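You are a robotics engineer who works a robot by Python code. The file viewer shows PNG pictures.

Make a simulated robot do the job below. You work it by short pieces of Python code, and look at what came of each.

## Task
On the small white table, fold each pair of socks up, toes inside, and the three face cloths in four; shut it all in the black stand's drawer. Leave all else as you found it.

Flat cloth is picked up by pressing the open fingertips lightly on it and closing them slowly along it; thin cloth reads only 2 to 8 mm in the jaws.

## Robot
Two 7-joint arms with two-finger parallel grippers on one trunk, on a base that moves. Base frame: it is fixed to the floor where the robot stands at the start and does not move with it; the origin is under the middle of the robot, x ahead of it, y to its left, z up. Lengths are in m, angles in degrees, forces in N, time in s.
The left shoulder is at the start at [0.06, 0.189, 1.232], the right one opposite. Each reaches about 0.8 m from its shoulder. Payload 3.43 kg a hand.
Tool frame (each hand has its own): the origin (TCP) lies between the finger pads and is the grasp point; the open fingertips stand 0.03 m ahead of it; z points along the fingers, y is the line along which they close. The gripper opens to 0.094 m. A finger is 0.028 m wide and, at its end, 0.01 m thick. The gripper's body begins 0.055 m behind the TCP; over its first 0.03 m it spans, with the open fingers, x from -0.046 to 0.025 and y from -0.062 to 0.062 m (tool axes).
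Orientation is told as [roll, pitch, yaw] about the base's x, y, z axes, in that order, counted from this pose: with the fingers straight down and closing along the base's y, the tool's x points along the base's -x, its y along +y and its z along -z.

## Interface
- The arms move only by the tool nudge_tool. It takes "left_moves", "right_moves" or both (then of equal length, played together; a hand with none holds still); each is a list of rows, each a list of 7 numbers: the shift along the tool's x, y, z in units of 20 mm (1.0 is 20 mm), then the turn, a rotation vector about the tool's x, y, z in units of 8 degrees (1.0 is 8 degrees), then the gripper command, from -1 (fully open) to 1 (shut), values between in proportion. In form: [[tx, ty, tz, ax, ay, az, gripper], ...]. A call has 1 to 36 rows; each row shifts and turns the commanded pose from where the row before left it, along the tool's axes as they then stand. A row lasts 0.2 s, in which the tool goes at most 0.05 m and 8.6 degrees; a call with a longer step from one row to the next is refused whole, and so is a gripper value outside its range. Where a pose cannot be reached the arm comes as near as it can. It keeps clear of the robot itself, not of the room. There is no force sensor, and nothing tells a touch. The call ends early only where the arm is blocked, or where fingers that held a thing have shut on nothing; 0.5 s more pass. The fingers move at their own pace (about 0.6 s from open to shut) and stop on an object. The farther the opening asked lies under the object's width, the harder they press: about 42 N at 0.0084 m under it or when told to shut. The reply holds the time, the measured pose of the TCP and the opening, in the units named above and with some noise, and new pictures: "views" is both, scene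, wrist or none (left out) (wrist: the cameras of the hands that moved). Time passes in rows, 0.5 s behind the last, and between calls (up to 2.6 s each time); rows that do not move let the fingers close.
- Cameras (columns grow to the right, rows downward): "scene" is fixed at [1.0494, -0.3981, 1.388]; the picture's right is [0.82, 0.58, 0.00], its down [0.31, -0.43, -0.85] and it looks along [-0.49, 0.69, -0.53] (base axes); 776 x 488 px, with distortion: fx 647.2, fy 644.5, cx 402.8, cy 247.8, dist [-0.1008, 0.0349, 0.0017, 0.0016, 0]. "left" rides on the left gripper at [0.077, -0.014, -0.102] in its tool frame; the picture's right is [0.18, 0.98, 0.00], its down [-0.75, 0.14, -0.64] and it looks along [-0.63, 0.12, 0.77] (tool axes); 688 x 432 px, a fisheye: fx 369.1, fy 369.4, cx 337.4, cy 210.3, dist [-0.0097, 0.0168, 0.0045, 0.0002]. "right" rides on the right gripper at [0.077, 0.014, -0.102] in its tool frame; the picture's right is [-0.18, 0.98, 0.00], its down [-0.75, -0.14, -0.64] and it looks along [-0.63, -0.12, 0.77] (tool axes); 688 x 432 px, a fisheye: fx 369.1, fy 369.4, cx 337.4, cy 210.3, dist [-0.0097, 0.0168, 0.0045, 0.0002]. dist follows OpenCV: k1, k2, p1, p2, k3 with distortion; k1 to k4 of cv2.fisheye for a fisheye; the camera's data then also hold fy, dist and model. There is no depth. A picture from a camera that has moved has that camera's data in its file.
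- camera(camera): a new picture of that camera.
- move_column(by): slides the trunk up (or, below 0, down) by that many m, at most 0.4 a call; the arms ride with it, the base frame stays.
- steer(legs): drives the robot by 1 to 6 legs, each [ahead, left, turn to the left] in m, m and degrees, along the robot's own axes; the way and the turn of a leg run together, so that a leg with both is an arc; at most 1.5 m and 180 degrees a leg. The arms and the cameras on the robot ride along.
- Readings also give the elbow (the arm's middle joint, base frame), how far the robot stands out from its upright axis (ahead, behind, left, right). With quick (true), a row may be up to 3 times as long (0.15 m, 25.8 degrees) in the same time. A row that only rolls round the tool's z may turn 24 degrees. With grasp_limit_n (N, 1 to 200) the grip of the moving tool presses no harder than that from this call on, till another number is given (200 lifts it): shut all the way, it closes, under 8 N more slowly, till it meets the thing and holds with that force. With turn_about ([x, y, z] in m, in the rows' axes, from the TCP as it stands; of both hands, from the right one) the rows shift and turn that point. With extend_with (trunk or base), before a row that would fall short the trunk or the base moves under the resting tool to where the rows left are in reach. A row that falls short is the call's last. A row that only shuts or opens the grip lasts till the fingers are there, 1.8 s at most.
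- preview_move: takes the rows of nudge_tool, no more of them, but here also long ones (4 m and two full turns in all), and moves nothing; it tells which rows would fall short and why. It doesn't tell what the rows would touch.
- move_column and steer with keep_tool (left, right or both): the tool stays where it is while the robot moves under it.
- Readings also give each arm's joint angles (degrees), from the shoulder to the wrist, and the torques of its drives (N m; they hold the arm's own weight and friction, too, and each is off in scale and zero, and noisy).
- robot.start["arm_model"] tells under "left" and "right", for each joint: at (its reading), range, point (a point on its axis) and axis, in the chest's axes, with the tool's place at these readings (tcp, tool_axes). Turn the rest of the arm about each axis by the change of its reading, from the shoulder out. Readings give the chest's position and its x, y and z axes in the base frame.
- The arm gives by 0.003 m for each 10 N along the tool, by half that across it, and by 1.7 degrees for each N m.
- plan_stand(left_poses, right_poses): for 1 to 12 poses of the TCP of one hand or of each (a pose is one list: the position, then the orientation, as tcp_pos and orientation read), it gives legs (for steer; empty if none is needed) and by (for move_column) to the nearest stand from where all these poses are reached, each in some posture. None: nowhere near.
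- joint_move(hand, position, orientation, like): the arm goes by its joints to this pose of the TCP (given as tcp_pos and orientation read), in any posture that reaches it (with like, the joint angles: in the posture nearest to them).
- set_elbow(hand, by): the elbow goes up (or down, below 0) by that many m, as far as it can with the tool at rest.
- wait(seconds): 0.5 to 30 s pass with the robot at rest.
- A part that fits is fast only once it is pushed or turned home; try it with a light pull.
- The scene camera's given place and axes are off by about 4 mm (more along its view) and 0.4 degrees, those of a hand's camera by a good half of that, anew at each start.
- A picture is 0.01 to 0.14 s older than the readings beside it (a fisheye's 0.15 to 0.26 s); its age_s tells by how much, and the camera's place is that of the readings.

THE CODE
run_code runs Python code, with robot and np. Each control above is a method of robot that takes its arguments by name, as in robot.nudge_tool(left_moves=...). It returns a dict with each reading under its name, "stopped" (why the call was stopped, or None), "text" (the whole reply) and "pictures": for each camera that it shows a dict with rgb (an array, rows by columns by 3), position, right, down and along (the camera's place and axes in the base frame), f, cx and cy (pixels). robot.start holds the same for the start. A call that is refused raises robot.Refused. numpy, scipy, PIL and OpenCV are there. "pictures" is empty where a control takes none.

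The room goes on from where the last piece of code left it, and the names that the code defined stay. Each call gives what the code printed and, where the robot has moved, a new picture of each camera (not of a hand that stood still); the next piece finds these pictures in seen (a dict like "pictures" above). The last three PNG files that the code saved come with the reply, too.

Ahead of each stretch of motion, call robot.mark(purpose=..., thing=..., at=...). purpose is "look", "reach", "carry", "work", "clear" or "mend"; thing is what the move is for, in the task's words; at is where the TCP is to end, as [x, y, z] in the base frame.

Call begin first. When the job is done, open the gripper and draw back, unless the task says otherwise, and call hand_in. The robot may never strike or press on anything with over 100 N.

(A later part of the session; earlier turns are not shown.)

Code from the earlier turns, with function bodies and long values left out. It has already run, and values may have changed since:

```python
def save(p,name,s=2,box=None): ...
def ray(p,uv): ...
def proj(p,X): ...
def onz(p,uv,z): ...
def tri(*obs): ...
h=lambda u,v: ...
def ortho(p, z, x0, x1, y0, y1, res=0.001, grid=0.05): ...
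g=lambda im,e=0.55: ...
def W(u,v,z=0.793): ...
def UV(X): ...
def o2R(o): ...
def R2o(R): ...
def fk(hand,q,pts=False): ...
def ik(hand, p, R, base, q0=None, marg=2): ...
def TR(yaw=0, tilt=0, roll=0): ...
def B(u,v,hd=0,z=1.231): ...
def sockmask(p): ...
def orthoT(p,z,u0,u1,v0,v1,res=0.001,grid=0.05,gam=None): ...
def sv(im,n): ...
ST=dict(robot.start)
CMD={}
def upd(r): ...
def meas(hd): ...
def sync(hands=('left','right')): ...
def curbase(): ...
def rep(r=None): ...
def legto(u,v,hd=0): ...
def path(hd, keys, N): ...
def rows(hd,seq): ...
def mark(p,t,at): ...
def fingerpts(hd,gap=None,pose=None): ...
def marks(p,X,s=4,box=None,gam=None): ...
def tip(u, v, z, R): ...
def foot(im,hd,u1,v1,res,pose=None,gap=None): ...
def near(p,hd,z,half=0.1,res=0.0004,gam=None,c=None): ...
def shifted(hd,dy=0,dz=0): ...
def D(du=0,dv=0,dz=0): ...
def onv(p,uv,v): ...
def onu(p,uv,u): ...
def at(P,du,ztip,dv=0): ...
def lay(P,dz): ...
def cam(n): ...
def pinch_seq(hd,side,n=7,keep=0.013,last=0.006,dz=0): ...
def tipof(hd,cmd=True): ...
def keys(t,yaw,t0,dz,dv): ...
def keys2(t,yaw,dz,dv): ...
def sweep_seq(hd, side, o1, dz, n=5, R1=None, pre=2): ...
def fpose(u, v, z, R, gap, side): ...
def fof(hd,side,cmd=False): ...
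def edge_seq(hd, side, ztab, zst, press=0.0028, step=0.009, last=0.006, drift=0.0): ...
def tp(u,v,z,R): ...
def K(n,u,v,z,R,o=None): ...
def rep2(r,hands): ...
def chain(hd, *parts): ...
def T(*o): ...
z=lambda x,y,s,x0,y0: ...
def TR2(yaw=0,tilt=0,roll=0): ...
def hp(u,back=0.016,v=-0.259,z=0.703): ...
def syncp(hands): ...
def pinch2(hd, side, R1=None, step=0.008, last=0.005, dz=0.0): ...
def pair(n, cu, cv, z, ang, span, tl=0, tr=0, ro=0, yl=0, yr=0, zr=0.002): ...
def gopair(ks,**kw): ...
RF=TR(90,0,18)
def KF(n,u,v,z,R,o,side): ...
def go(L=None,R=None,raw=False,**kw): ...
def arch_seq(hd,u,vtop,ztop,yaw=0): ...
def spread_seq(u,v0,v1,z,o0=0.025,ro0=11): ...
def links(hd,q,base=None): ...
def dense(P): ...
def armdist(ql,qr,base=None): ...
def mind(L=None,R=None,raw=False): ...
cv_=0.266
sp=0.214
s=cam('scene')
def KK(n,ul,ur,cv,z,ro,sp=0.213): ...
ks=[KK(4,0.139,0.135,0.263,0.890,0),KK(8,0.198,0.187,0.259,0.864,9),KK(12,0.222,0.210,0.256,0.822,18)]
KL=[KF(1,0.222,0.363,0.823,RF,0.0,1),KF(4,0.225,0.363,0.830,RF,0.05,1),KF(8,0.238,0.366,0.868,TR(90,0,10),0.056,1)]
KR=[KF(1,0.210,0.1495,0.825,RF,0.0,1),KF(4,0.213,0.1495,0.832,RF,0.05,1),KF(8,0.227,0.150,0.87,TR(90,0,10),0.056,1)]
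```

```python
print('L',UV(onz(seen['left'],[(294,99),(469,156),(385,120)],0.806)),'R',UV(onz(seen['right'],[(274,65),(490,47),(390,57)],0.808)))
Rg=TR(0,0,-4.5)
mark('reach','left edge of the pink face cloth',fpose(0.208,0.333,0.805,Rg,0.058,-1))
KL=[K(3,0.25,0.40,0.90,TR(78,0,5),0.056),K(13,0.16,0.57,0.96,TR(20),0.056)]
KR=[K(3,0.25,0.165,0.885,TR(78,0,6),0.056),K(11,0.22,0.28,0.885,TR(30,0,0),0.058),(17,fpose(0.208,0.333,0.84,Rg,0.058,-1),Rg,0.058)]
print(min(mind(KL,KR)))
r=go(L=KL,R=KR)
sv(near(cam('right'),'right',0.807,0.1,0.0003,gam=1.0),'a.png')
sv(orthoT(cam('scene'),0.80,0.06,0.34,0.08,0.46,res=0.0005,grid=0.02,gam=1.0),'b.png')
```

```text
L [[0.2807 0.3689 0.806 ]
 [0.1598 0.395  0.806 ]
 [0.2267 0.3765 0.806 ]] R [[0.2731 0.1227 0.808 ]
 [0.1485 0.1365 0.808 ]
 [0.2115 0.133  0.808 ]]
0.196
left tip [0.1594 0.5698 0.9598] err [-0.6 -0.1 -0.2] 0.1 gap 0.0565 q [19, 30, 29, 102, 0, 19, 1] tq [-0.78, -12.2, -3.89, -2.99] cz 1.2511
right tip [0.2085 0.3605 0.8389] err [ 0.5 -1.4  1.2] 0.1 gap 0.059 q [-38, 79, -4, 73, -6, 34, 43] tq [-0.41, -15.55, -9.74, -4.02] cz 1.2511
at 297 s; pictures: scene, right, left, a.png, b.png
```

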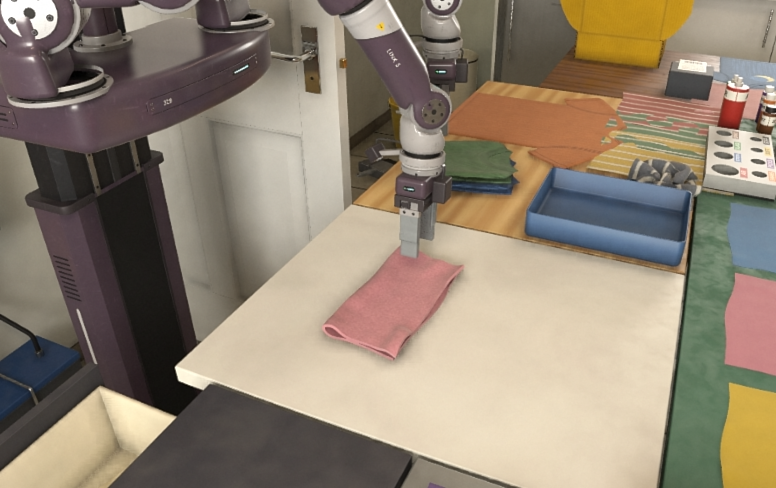

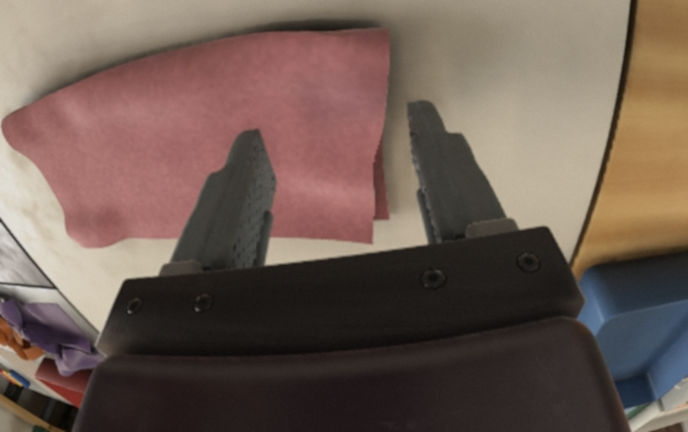

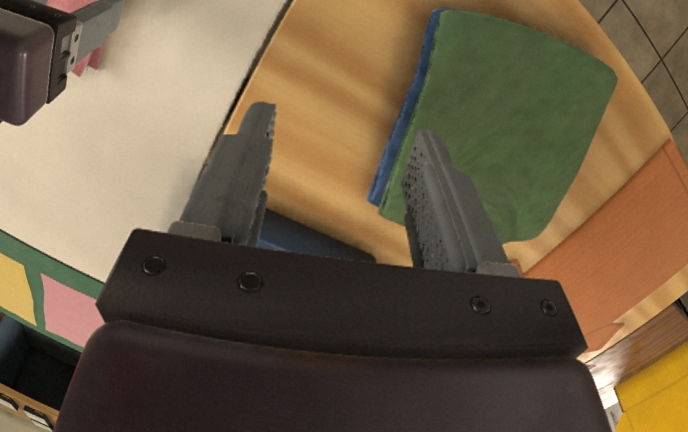

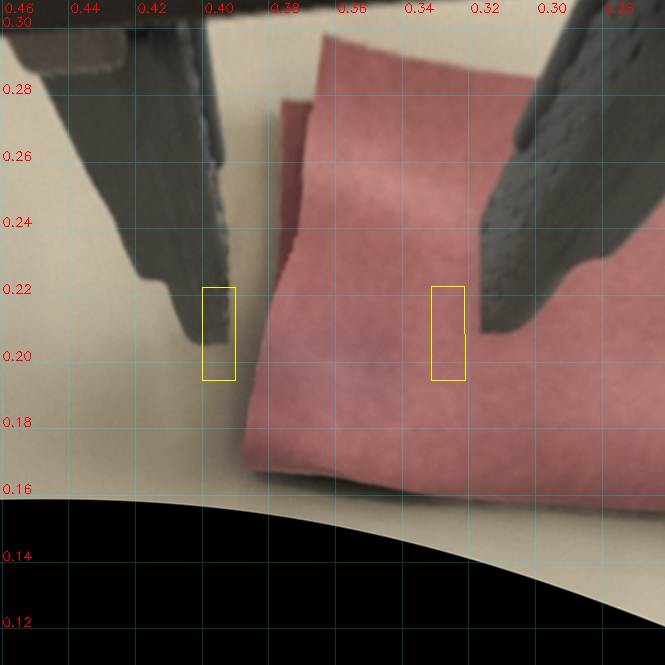

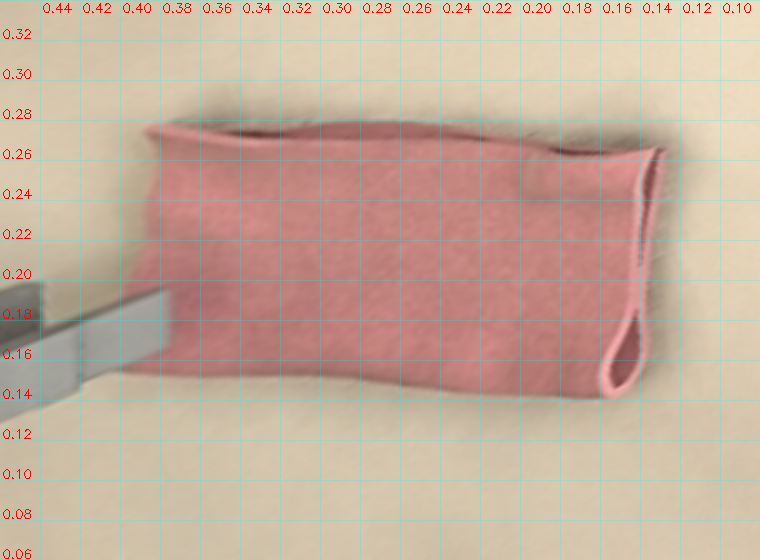

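```python
syncp(['right'])
Rg=TR(-4,0,-4.5); f=(0.2135,0.329)
sq=chain('right',[(3,fpose(*f,0.815,Rg,0.058,-1),Rg,0.058),(5,fpose(*f,0.805,Rg,0.058,-1),Rg,None),(6,None,None,None)],lambda:edge_seq('right',-1,0.8025,0.8073,step=0.008,last=0.011))
mark('work','left edge of the pink face cloth',sq[-1][0])
r=go(R=sq,raw=True)
s=cam('scene'); sv(orthoT(s,0.80,0.06,0.34,0.08,0.46,res=0.0005,grid=0.02,gam=1.0),'b.png')
```

```text
right tip [0.2151 0.3364 0.8075] err [1.1 1.9 3.5] 0.6 gap 0.0076 q [-35, 82, -2, 71, -7, 31, 46] tq [0.16, -10.92, -6.04, -1.69] cz 1.2511
at 300 s; pictures: scene, right, b.png
```

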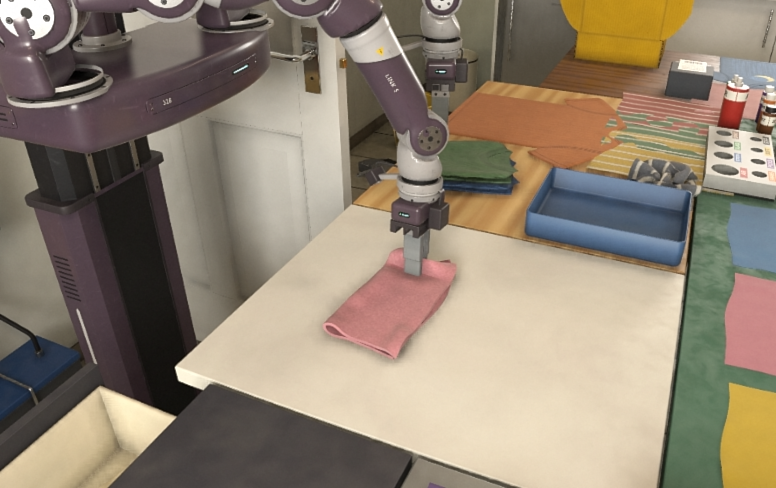

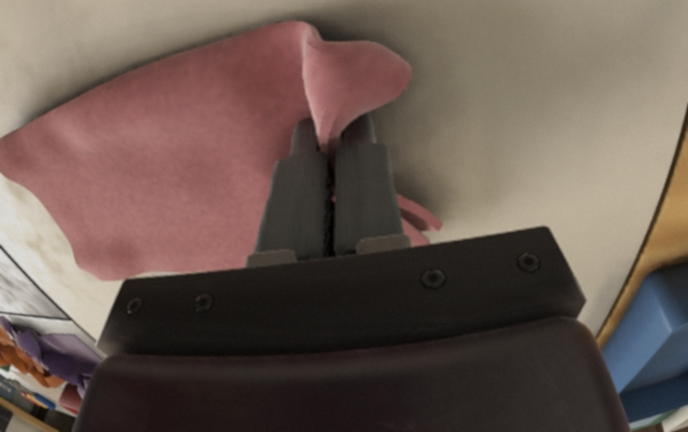

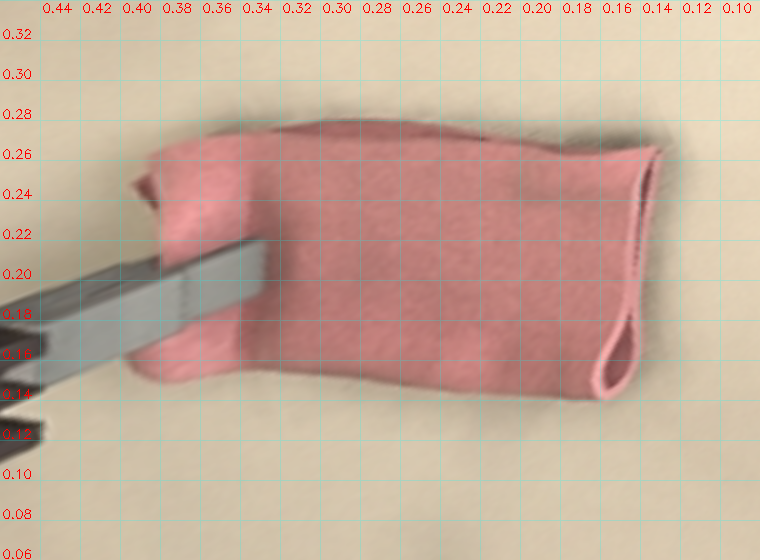

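```python
KR=[K(3,0.2145,0.324,0.842,TR(-4,0,0),0),K(6,0.213,0.274,0.880,TR(-4,0,10),0),K(9,0.211,0.212,0.869,TR(-4,0,22),0),K(13,0.210,0.183,0.832,TR(-4,0,32),0)]
mark('work','fold the pink face cloth in four',KR[-1][1])
r=go(R=KR)
sv(marks(cam('scene'),None,5,(290,220,490,380),1.0),'a.png')
sv(near(cam('right'),'right',0.81,0.1,0.0003,gam=1.0),'b.png')
```

```text
right tip [0.2099 0.1835 0.8319] err [-0.2  0.6  0.1] 0.4 gap 0.0073 q [3, 59, 33, 77, 75, 33, -71] tq [-0.81, -13.18, -7.86, -1.92] cz 1.251
at 303 s; pictures: scene, right, a.png, b.png
```

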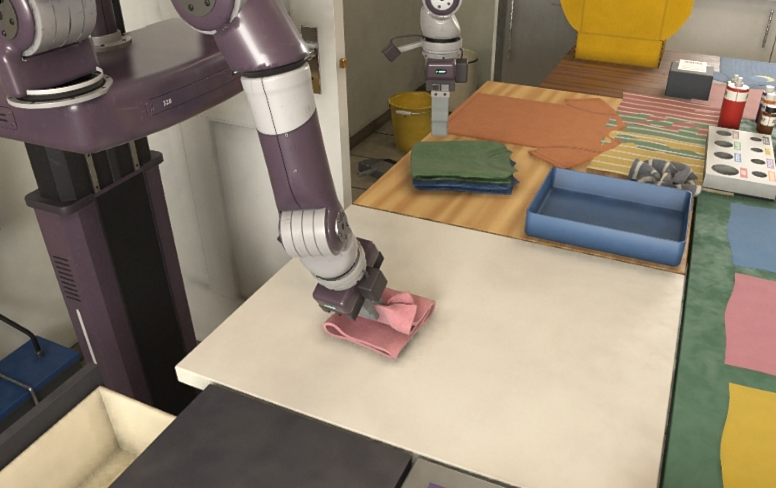

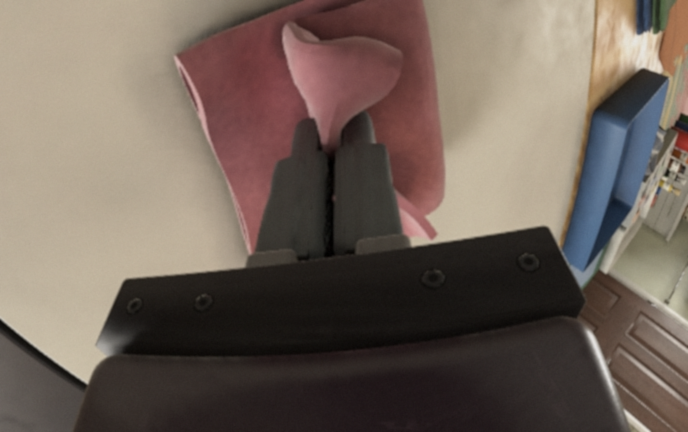

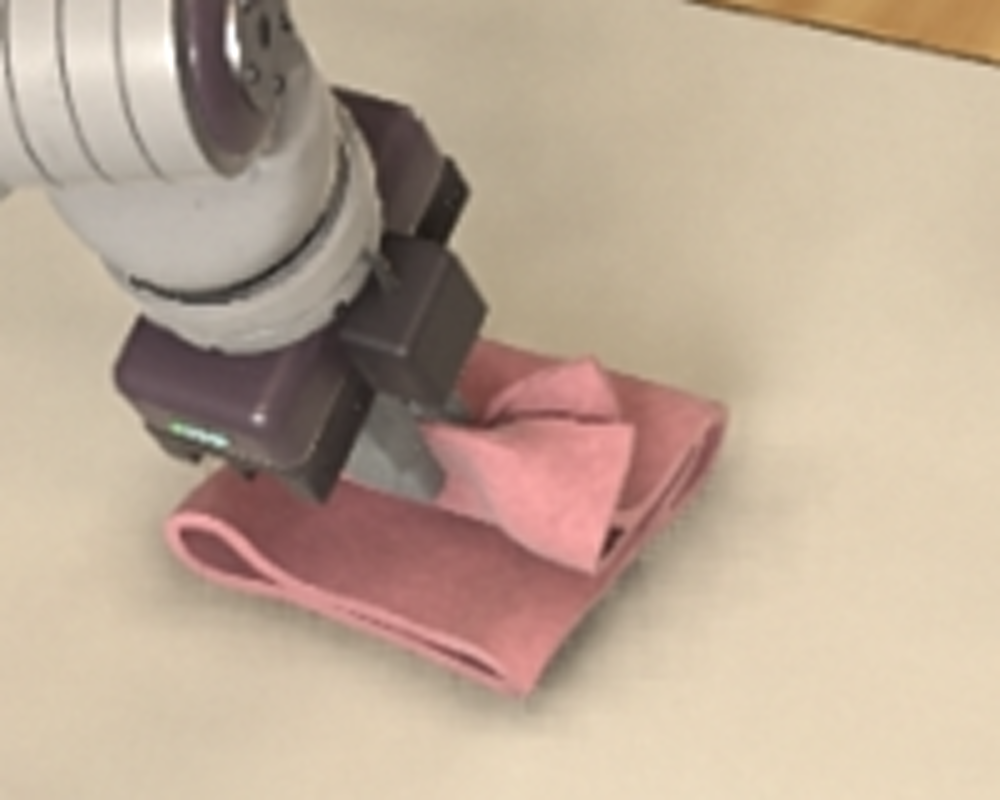

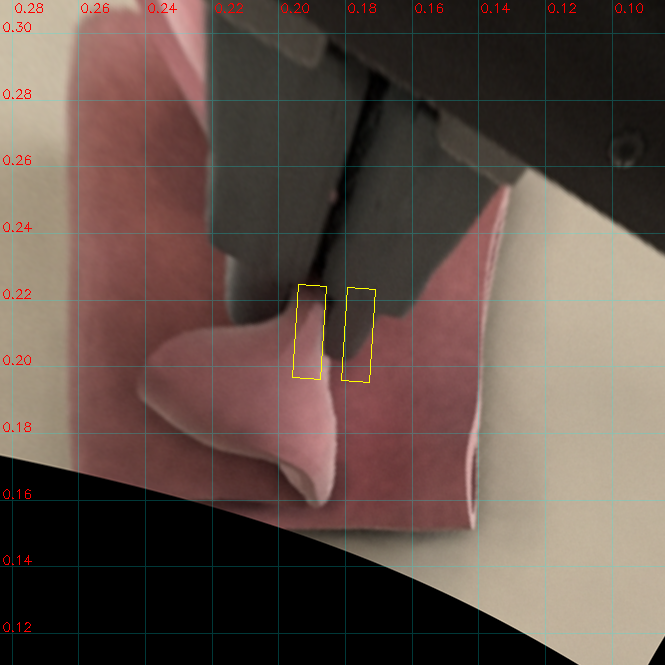

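```python
mark('clear','pink face cloth',W(0.21,0.135,0.89))
KR=[KF(1,0.210,0.1855,0.833,TR(-4,0,32),0.0,1),KF(4,0.210,0.1835,0.842,TR(-4,0,28),0.046,1),KF(8,0.209,0.168,0.875,TR(-4,0,15),0.07,1)]
r=go(R=KR)
sv(marks(cam('scene'),None,5,(290,220,490,380),1.0),'a.png')
sv(near(cam('right'),'right',0.815,0.11,0.0003,gam=1.0,c=(0.21,0.19)),'b.png')
```

```text
right tip [0.2051 0.1352 0.8651] err [-1.7  0.9 -0.7] 0.4 gap 0.0695 q [0, 52, 25, 91, 56, 18, -51] tq [-0.82, -13.18, -8.23, -2.85] cz 1.251
at 306 s; pictures: scene, right, a.png, b.png
```

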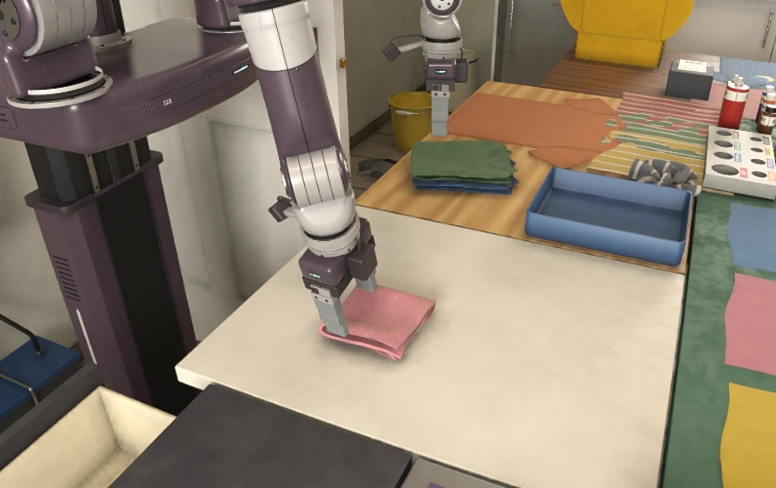

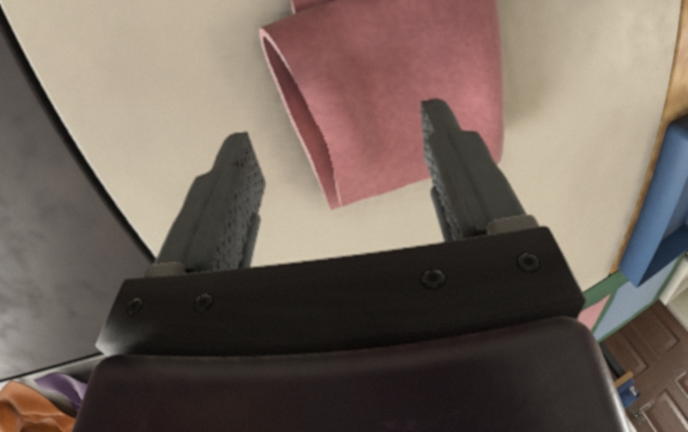

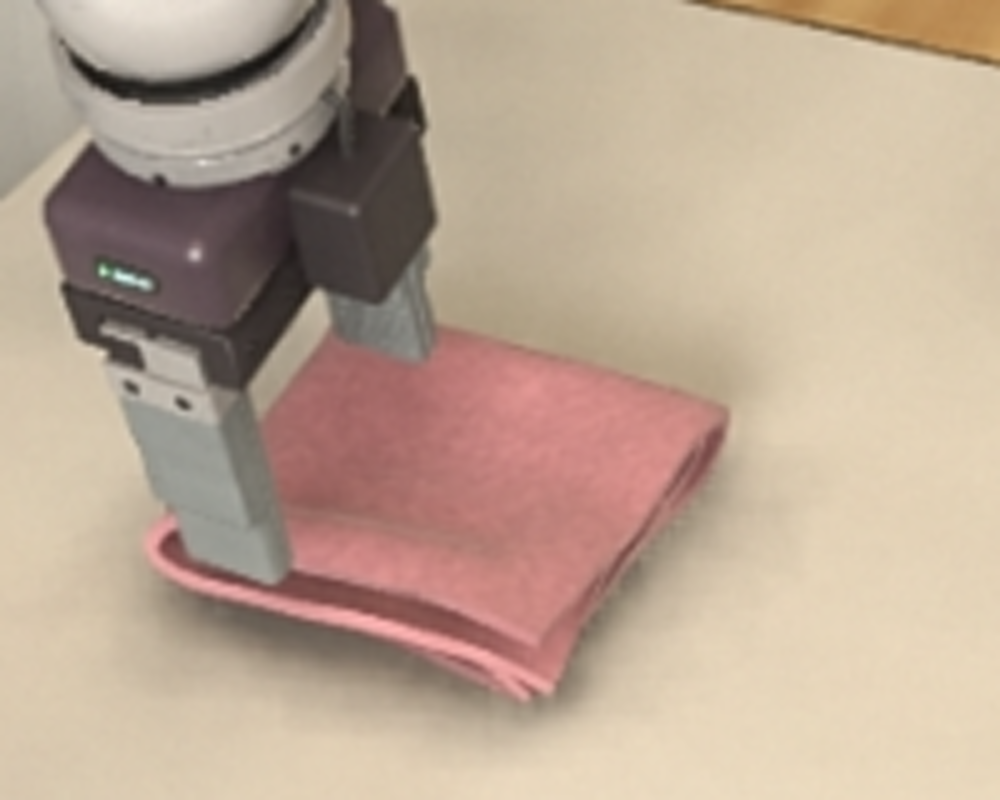

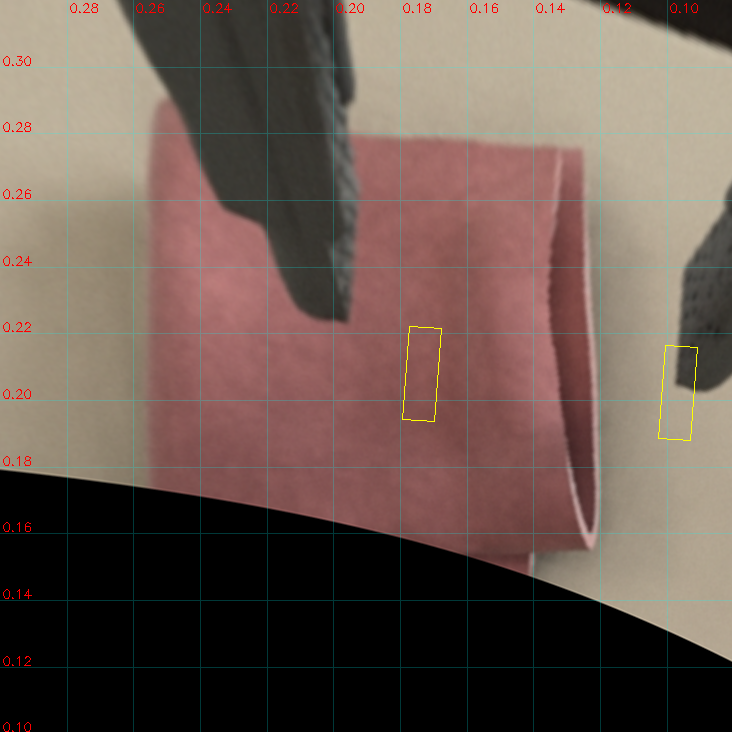

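```python
syncp(['right'])
Rg=TR(-2,0,5.7); f=(0.213,0.211)
mark('reach','folded pink face cloth',fpose(*f,0.81,Rg,0.094,1))
r=go(R=[(4,fpose(0.213,0.209,0.855,Rg,0.094,1),Rg,0.094),(7,fpose(*f,0.82,Rg,0.094,1),Rg,None),(9,fpose(*f,0.8103,Rg,0.094,1),Rg,None)])
print(fof('right',1),fof('right',-1))
sv(marks(cam('scene'),None,5,(290,220,490,380),1.0),'a.png')
```

```text
right tip [0.2132 0.1649 0.8086] err [1.8 0.3 2.9] 0.6 gap 0.0937 q [-9, 68, 13, 88, 34, 11, -22] tq [-0.3, -11.35, -6.69, -2.58] cz 1.2514
[0.215  0.2114 0.8137] [0.2114 0.1184 0.8034]
at 308 s; pictures: scene, right, a.png
```

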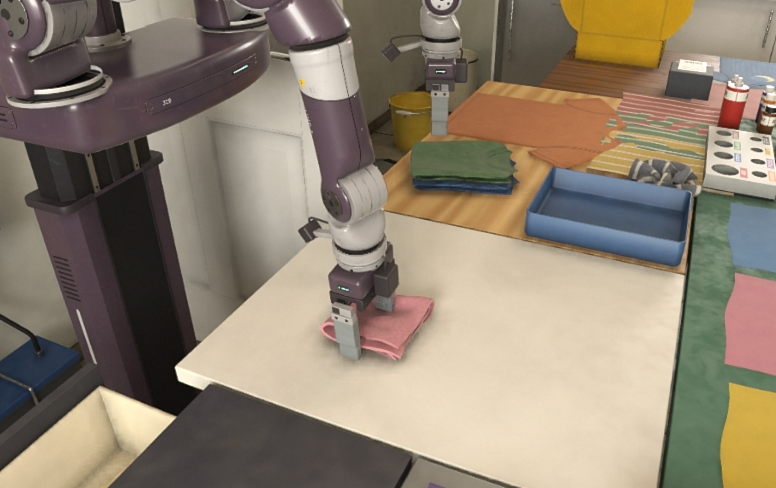

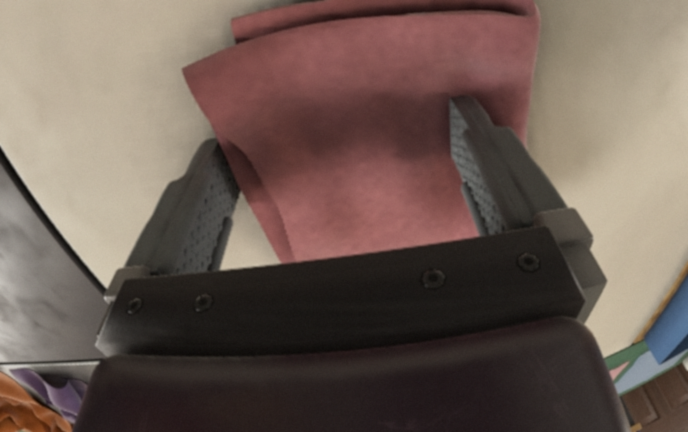

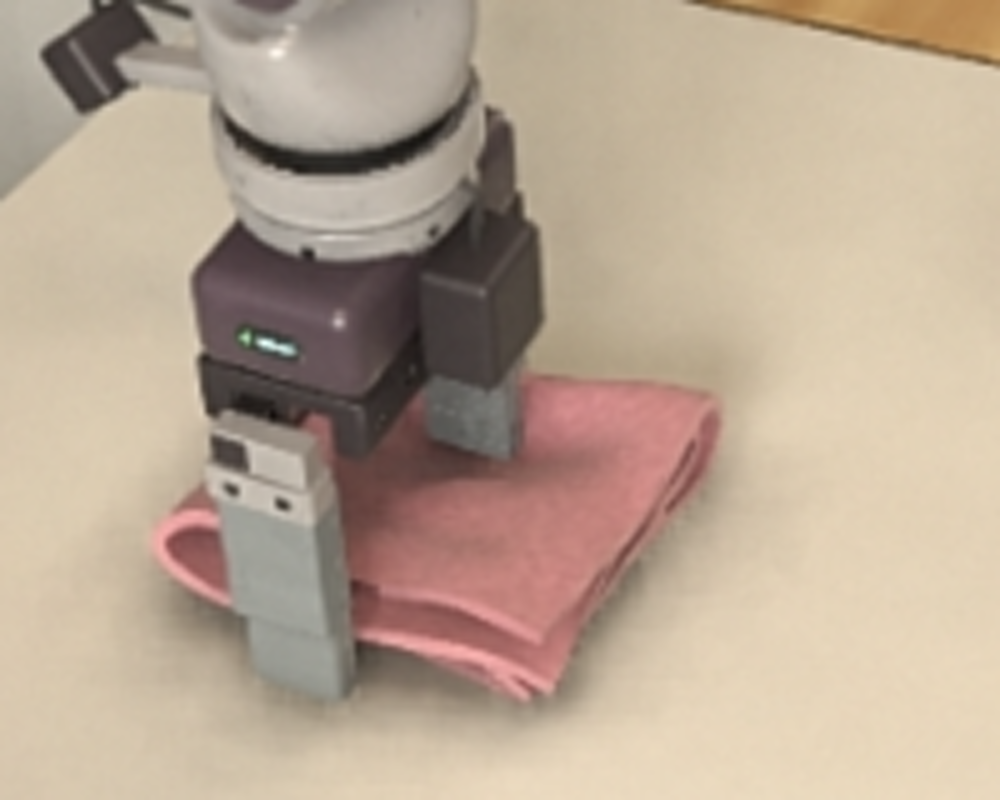

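```python
sq=arch_seq('right',0.213,0.211,0.811,yaw=-2); sq+=[sq[-1]]*2
r=go(R=sq,raw=True,grasp_limit_n=14)
sv(marks(cam('scene'),None,5,(290,220,490,380),1.0),'a.png')
```

```text
right tip [0.2131 0.1778 0.8108] err [1.3 0.6 1.6] 0.3 gap 0.0517 q [-8, 64, 22, 83, 50, 14, -39] tq [0.21, -12.34, -6.93, -1.83] cz 1.251
at 311 s; pictures: scene, right, a.png
```

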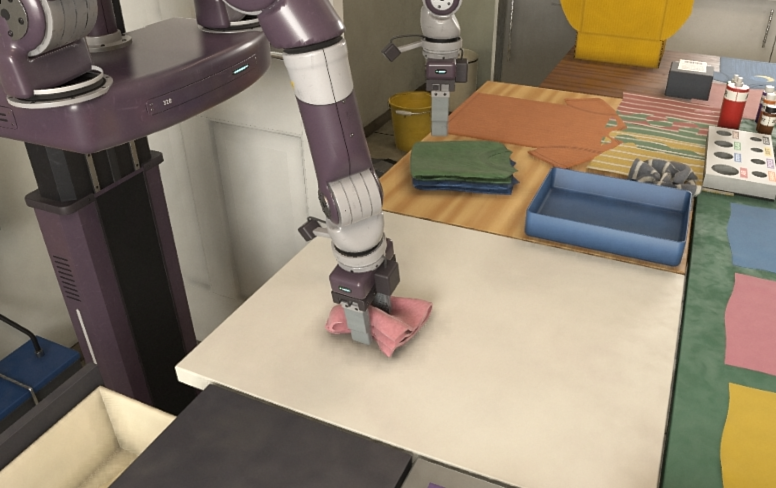

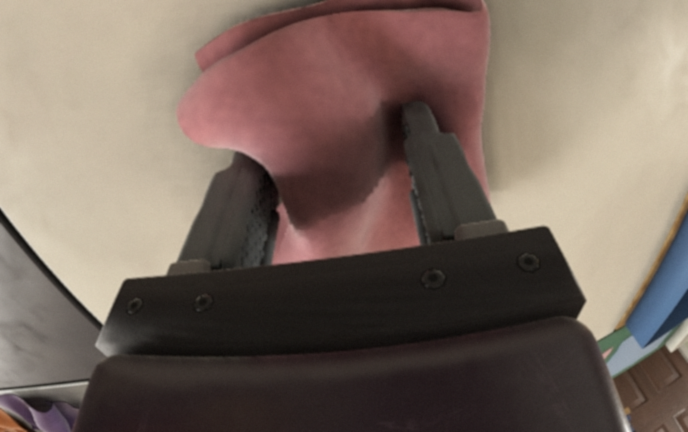

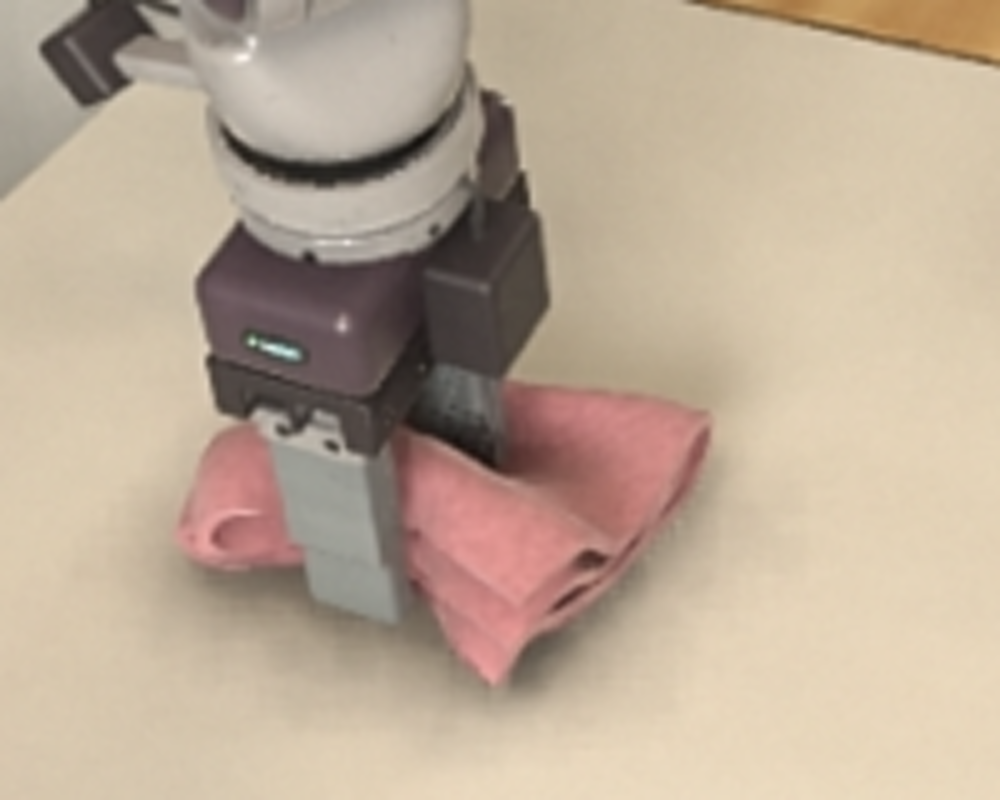

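```python
p0,Rc=CMD['right']
r=go(R=[(p0,Rc,0.0)]*2,raw=True,grasp_limit_n=16)
sv(marks(cam('scene'),None,5,(290,220,490,380),1.0),'a.png')
```

```text
right tip [0.2137 0.1786 0.8124] err [1.8 1.3 3.2] 0.4 gap 0.0214 q [-8, 64, 22, 83, 50, 15, -39] tq [-0.12, -10.4, -6.46, -1.81] cz 1.251
at 314 s; pictures: scene, right, a.png
```

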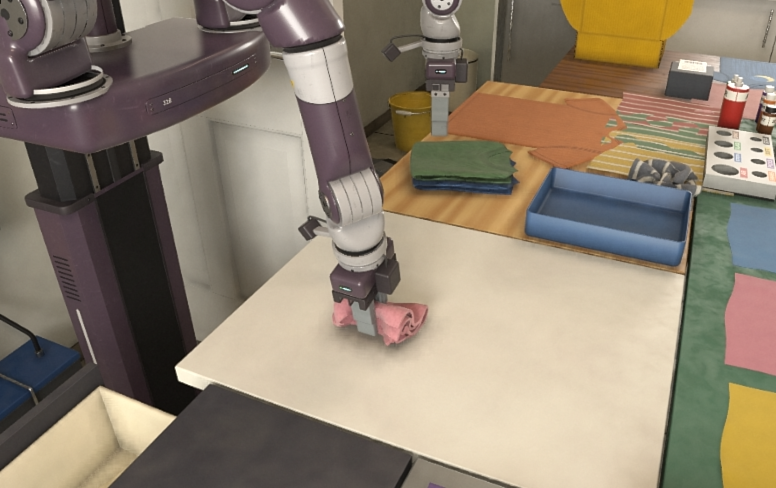

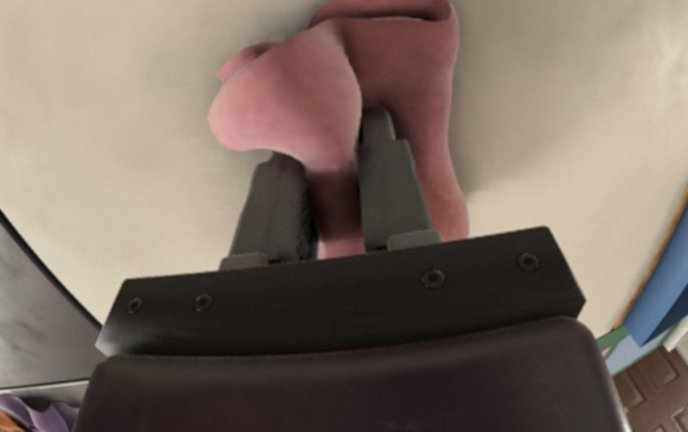

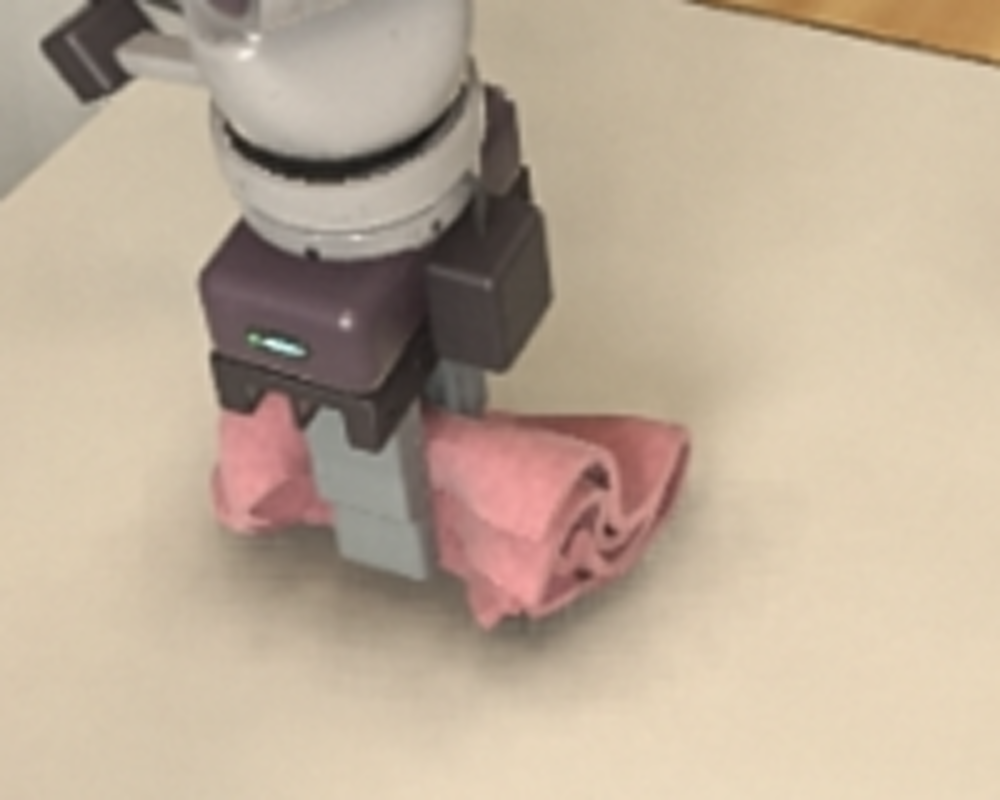

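```python
p0,Rc=CMD['right']
mark('carry','folded pink face cloth into the drawer',W(-0.012,-0.127,0.69))
r=go(R=[(2,p0+D(0,0,0.012),Rc,0),K(6,0.188,0.13,0.878,TR(-1,0,9),0)])
sv(marks(cam('scene'),None,5,(240,200,440,380),1.0),'a.png')
```

```text
right tip [0.1885 0.1302 0.879 ] err [0.6 0.2 1. ] 0.2 gap 0.0187 q [-2, 49, 22, 98, 43, 13, -38] tq [-0.69, -11.76, -7.77, -2.12] cz 1.251
at 315 s; pictures: scene, right, a.png
```

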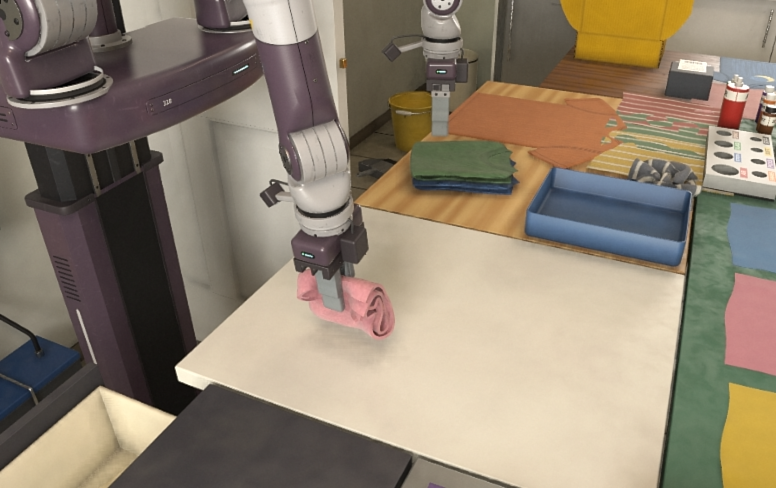

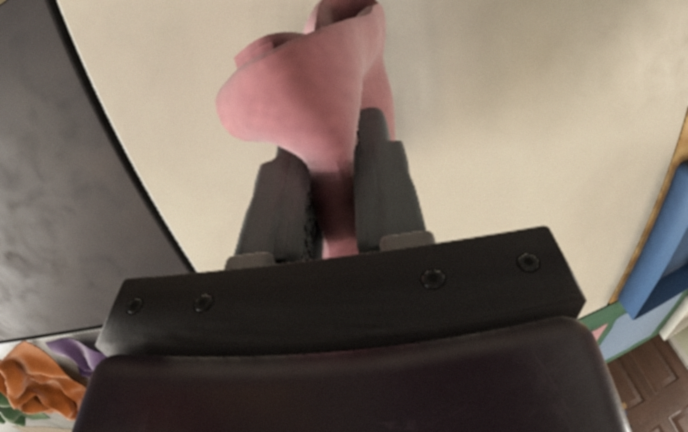

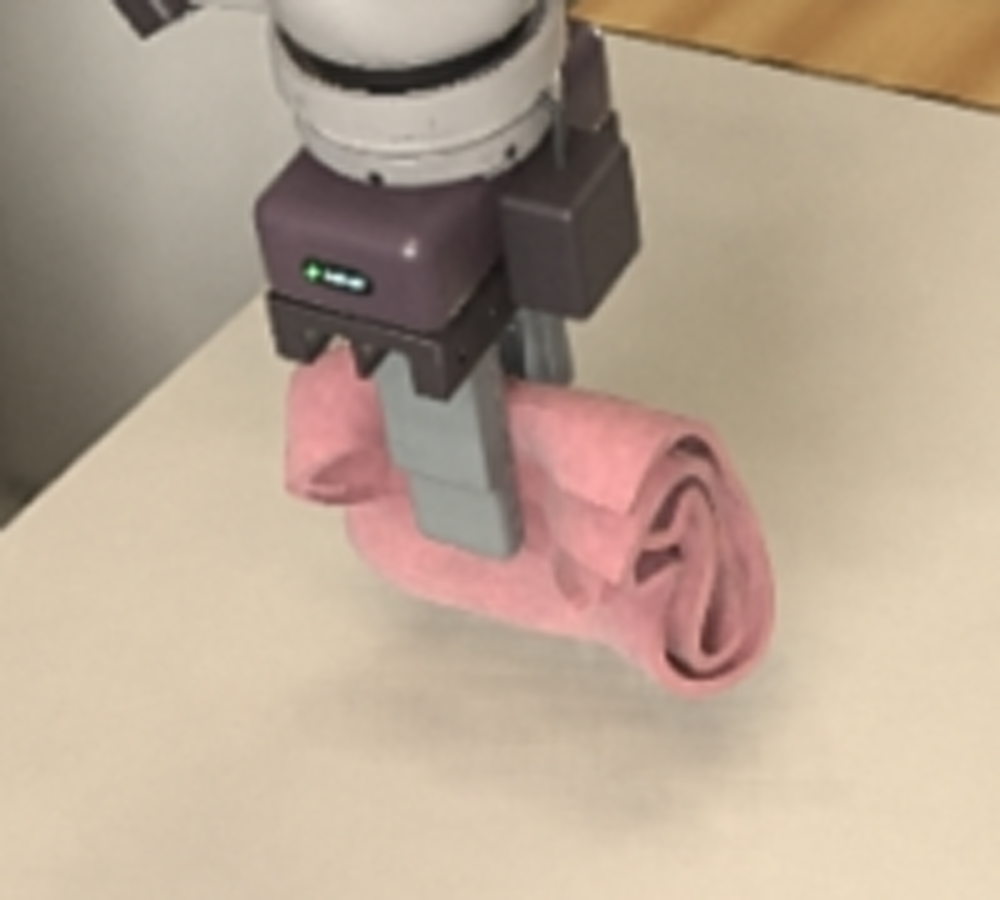

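```python
KR=[K(6,0.07,-0.03,0.895,TR(0,0,4),0),K(10,-0.02,-0.102,0.865,TR(0,0,4),0),K(15,-0.026,-0.102,0.76,TR(0,0,10),0),K(19,-0.014,-0.096,0.703,TR(0,0,15),0)]
r=go(R=KR)
syncp(['right'])
r=go(R=[K(3,-0.012,-0.102,0.684,TR(0,0,16),0),K(6,-0.012,-0.121,0.668,TR(0,0,15),0),K(8,-0.012,-0.131,0.658,TR(0,0,13),0)])
print(fof('right',1),fof('right',-1))
sv(marks(cam('right'),None,2,None,0.7),'a.png')
```

```text
right tip [-0.0136 -0.0962  0.7033] err [0.3 0.  0.3] 0.4 gap 0.0178 q [55, 63, 64, 54, 36, 15, -91] tq [-0.48, -10.63, -4.74, -0.49] cz 1.2512
right tip [-0.012  -0.1314  0.6581] err [-0.1 -0.6  0.1] 0.4 gap 0.0178 q [58, 79, 51, 47, 26, 17, -84] tq [-0.41, -11.59, -4.88, -1.87] cz 1.2513
[-0.012      -0.1228      0.66015811] [-0.012      -0.1401      0.65605811]
at 322 s; pictures: scene, right, a.png
```

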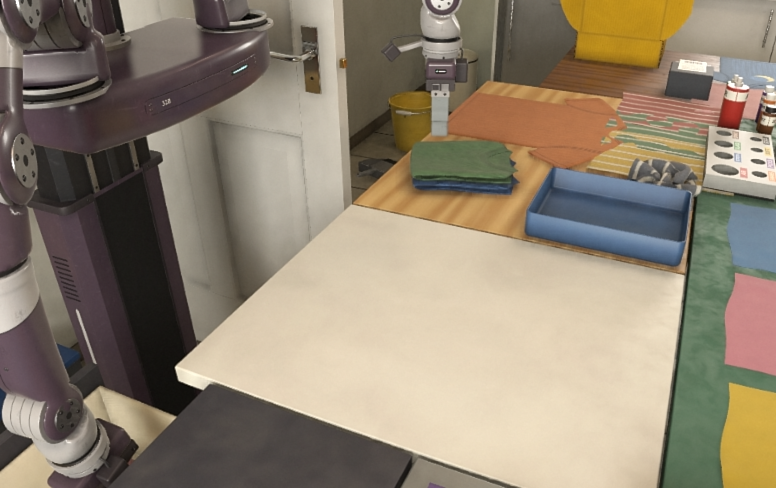

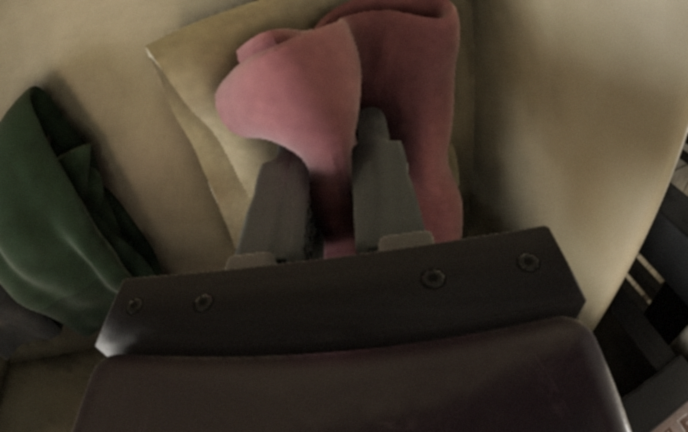

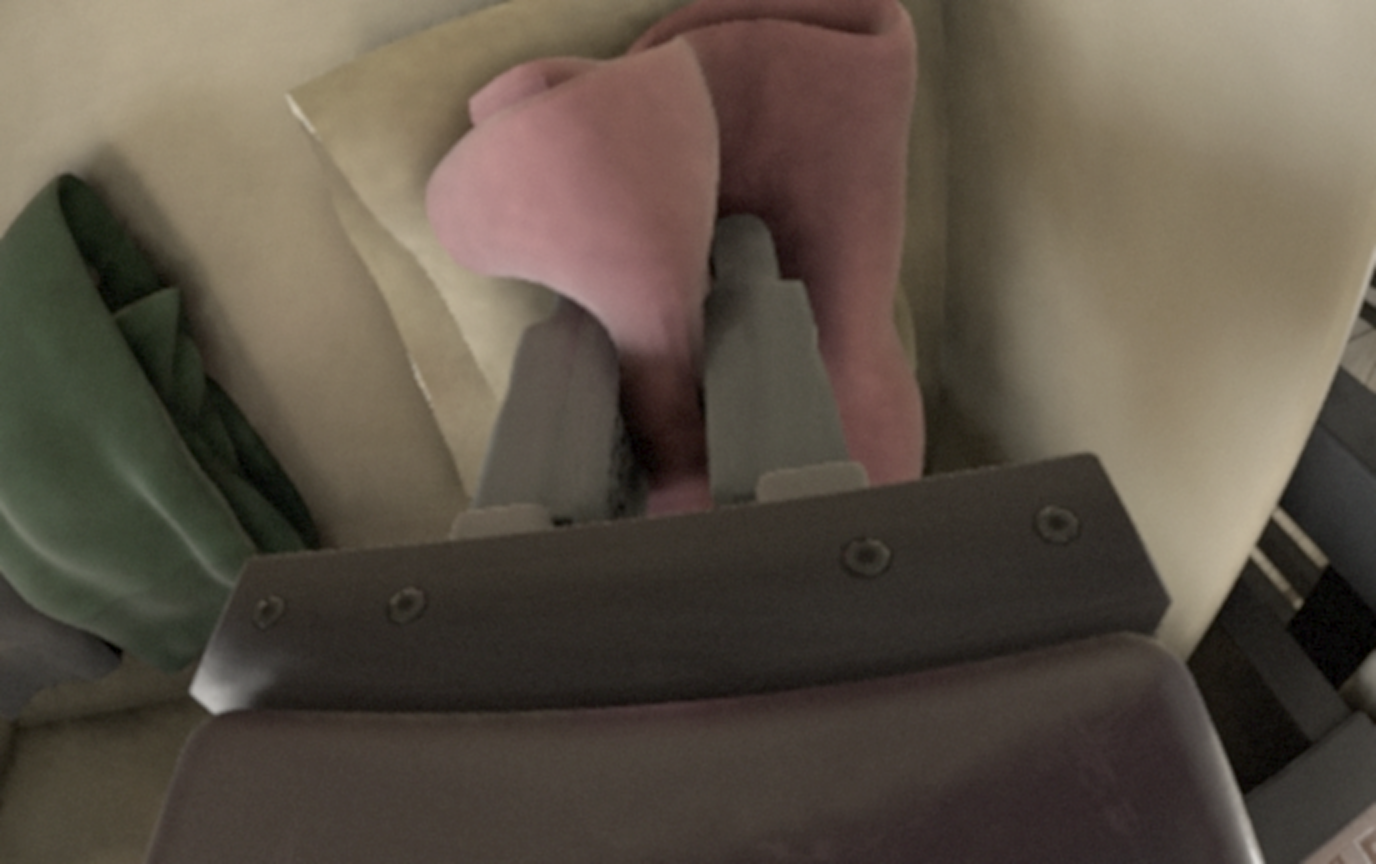

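```python
print(tipof('right'), tipof('left'))
p=cam('right'); sv(p['rgb'],'a.png')
p2=cam('scene'); sv(p2['rgb'],'b.png')
```

```text
[-0.012 -0.131  0.658] [0.16 0.57 0.96]
at 322 s; pictures: a.png, b.png
```

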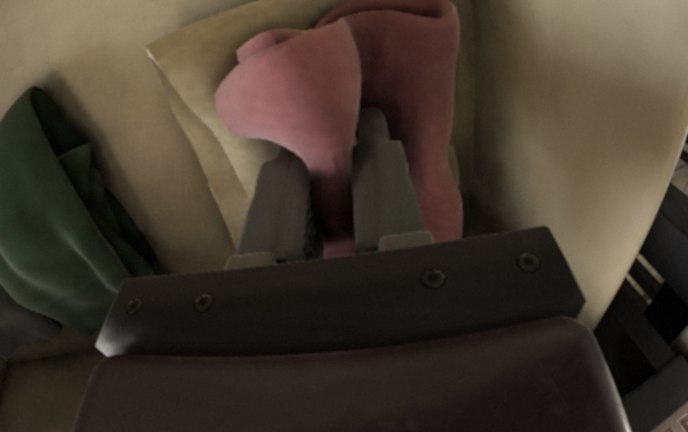

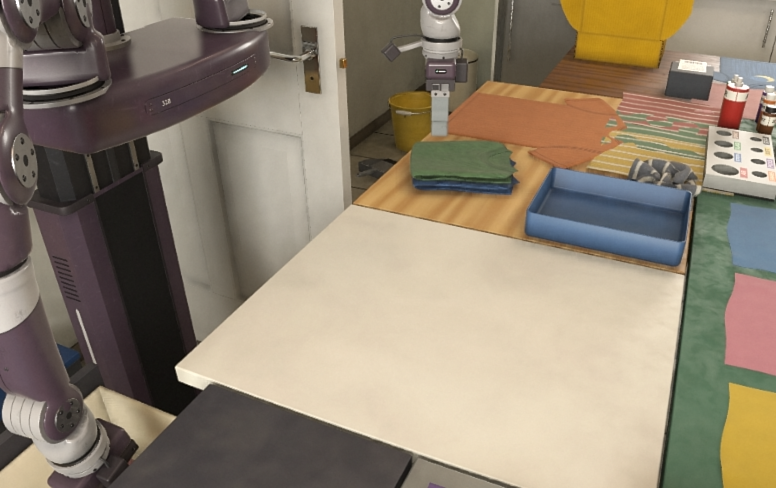

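```python
mark('carry','pink face cloth',W(-0.012,-0.16,0.69))
r=go(R=spread_seq(-0.012,-0.123,-0.113,0.661,o0=0.018,ro0=13),raw=True,grasp_limit_n=200)
print(tipof('right'), ST['right_opening'] if 'right_opening' in ST else [k for k in ST.keys()])
p=cam('right'); sv(g(p['rgb'],0.7),'a.png')
```

```text
right tip [-0.0116 -0.1596  0.6575] err [0.4 0.2 0.2] 0.2 gap 0.0941 q [57, 77, 51, 49, 23, 7, -80] tq [-1.03, -11.24, -4.84, -0.93] cz 1.2512
[-0.012  -0.1599  0.6573] ['stopped', 'text', 'time_s', 'left_tcp_pos', 'left_orientation', 'left_finger_gap', 'left_joint angles', 'left_joint torques', 'left_elbow', 'right_tcp_pos', 'right_orientation', 'right_finger_gap', 'right_joint angles', 'right_joint torques', 'right_elbow', 'trunk travel left (down, up)', 'robot x, y, heading', 'stands out', 'chest position', 'chest axes', 'pictures', 'arm_model', "left joints allow a turn about the tool's z of", "right joints allow a turn about the tool's z of", 'left hand out of reach, approached as far as the arm can', 'right hand out of reach, approached as far as the arm can', 'stopped in row 13 (left hand)', 'stopped in row 1 (right hand)', 'stopped in row 13 (right hand)']
at 325 s; pictures: scene, right, a.png
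```

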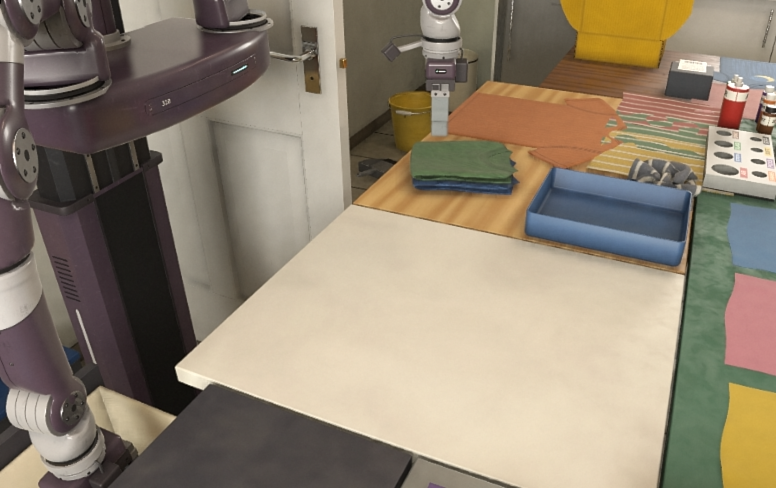

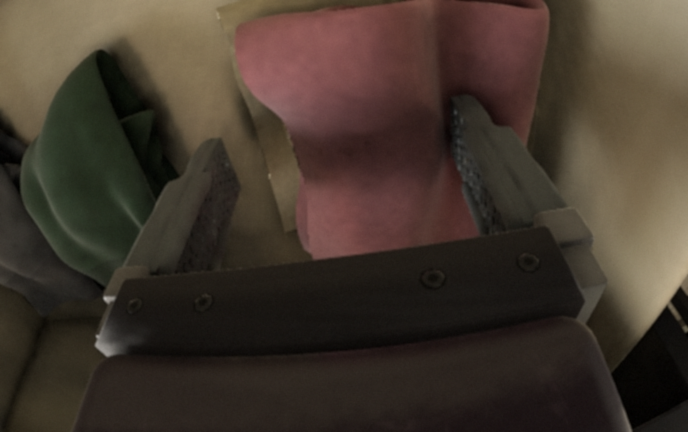

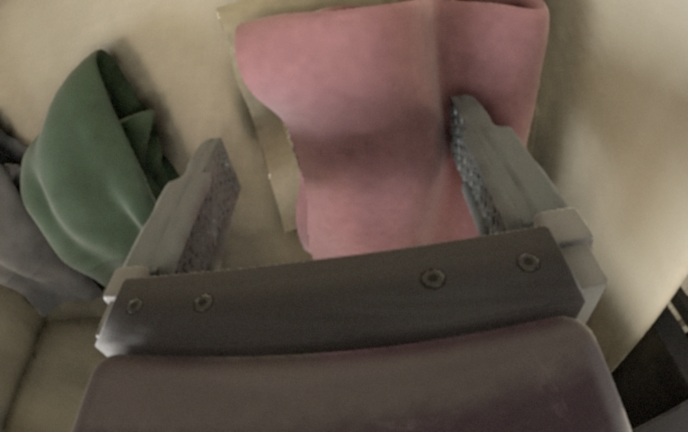

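```python
pa=cam('right')
mark('clear','pink face cloth',W(-0.03,-0.165,0.77))
r=go(R=[K(3,-0.014,-0.158,0.70,TR(0,0,4),0.094),K(6,-0.03,-0.165,0.745,TR(0),0.094)])
pb2=cam('right'); sv(g(pb2['rgb'],0.7),'a.png')
sv(orthoT(pb2,0.655,-0.12,0.1,-0.26,-0.03,0.0004,0.02,0.7),'b.png')
sv(orthoT(pa,0.655,-0.12,0.1,-0.26,-0.03,0.0004,0.02,0.7),'c.png')
```

```text
right tip [-0.0293 -0.1644  0.7449] err [ 0.7  0.5 -0.1] 0.2 gap 0.0941 q [58, 50, 67, 63, 24, 0, -83] tq [-1.19, -10.05, -5.65, -0.73] cz 1.2512
at 326 s; pictures: scene, right, a.png, b.png, c.png
```

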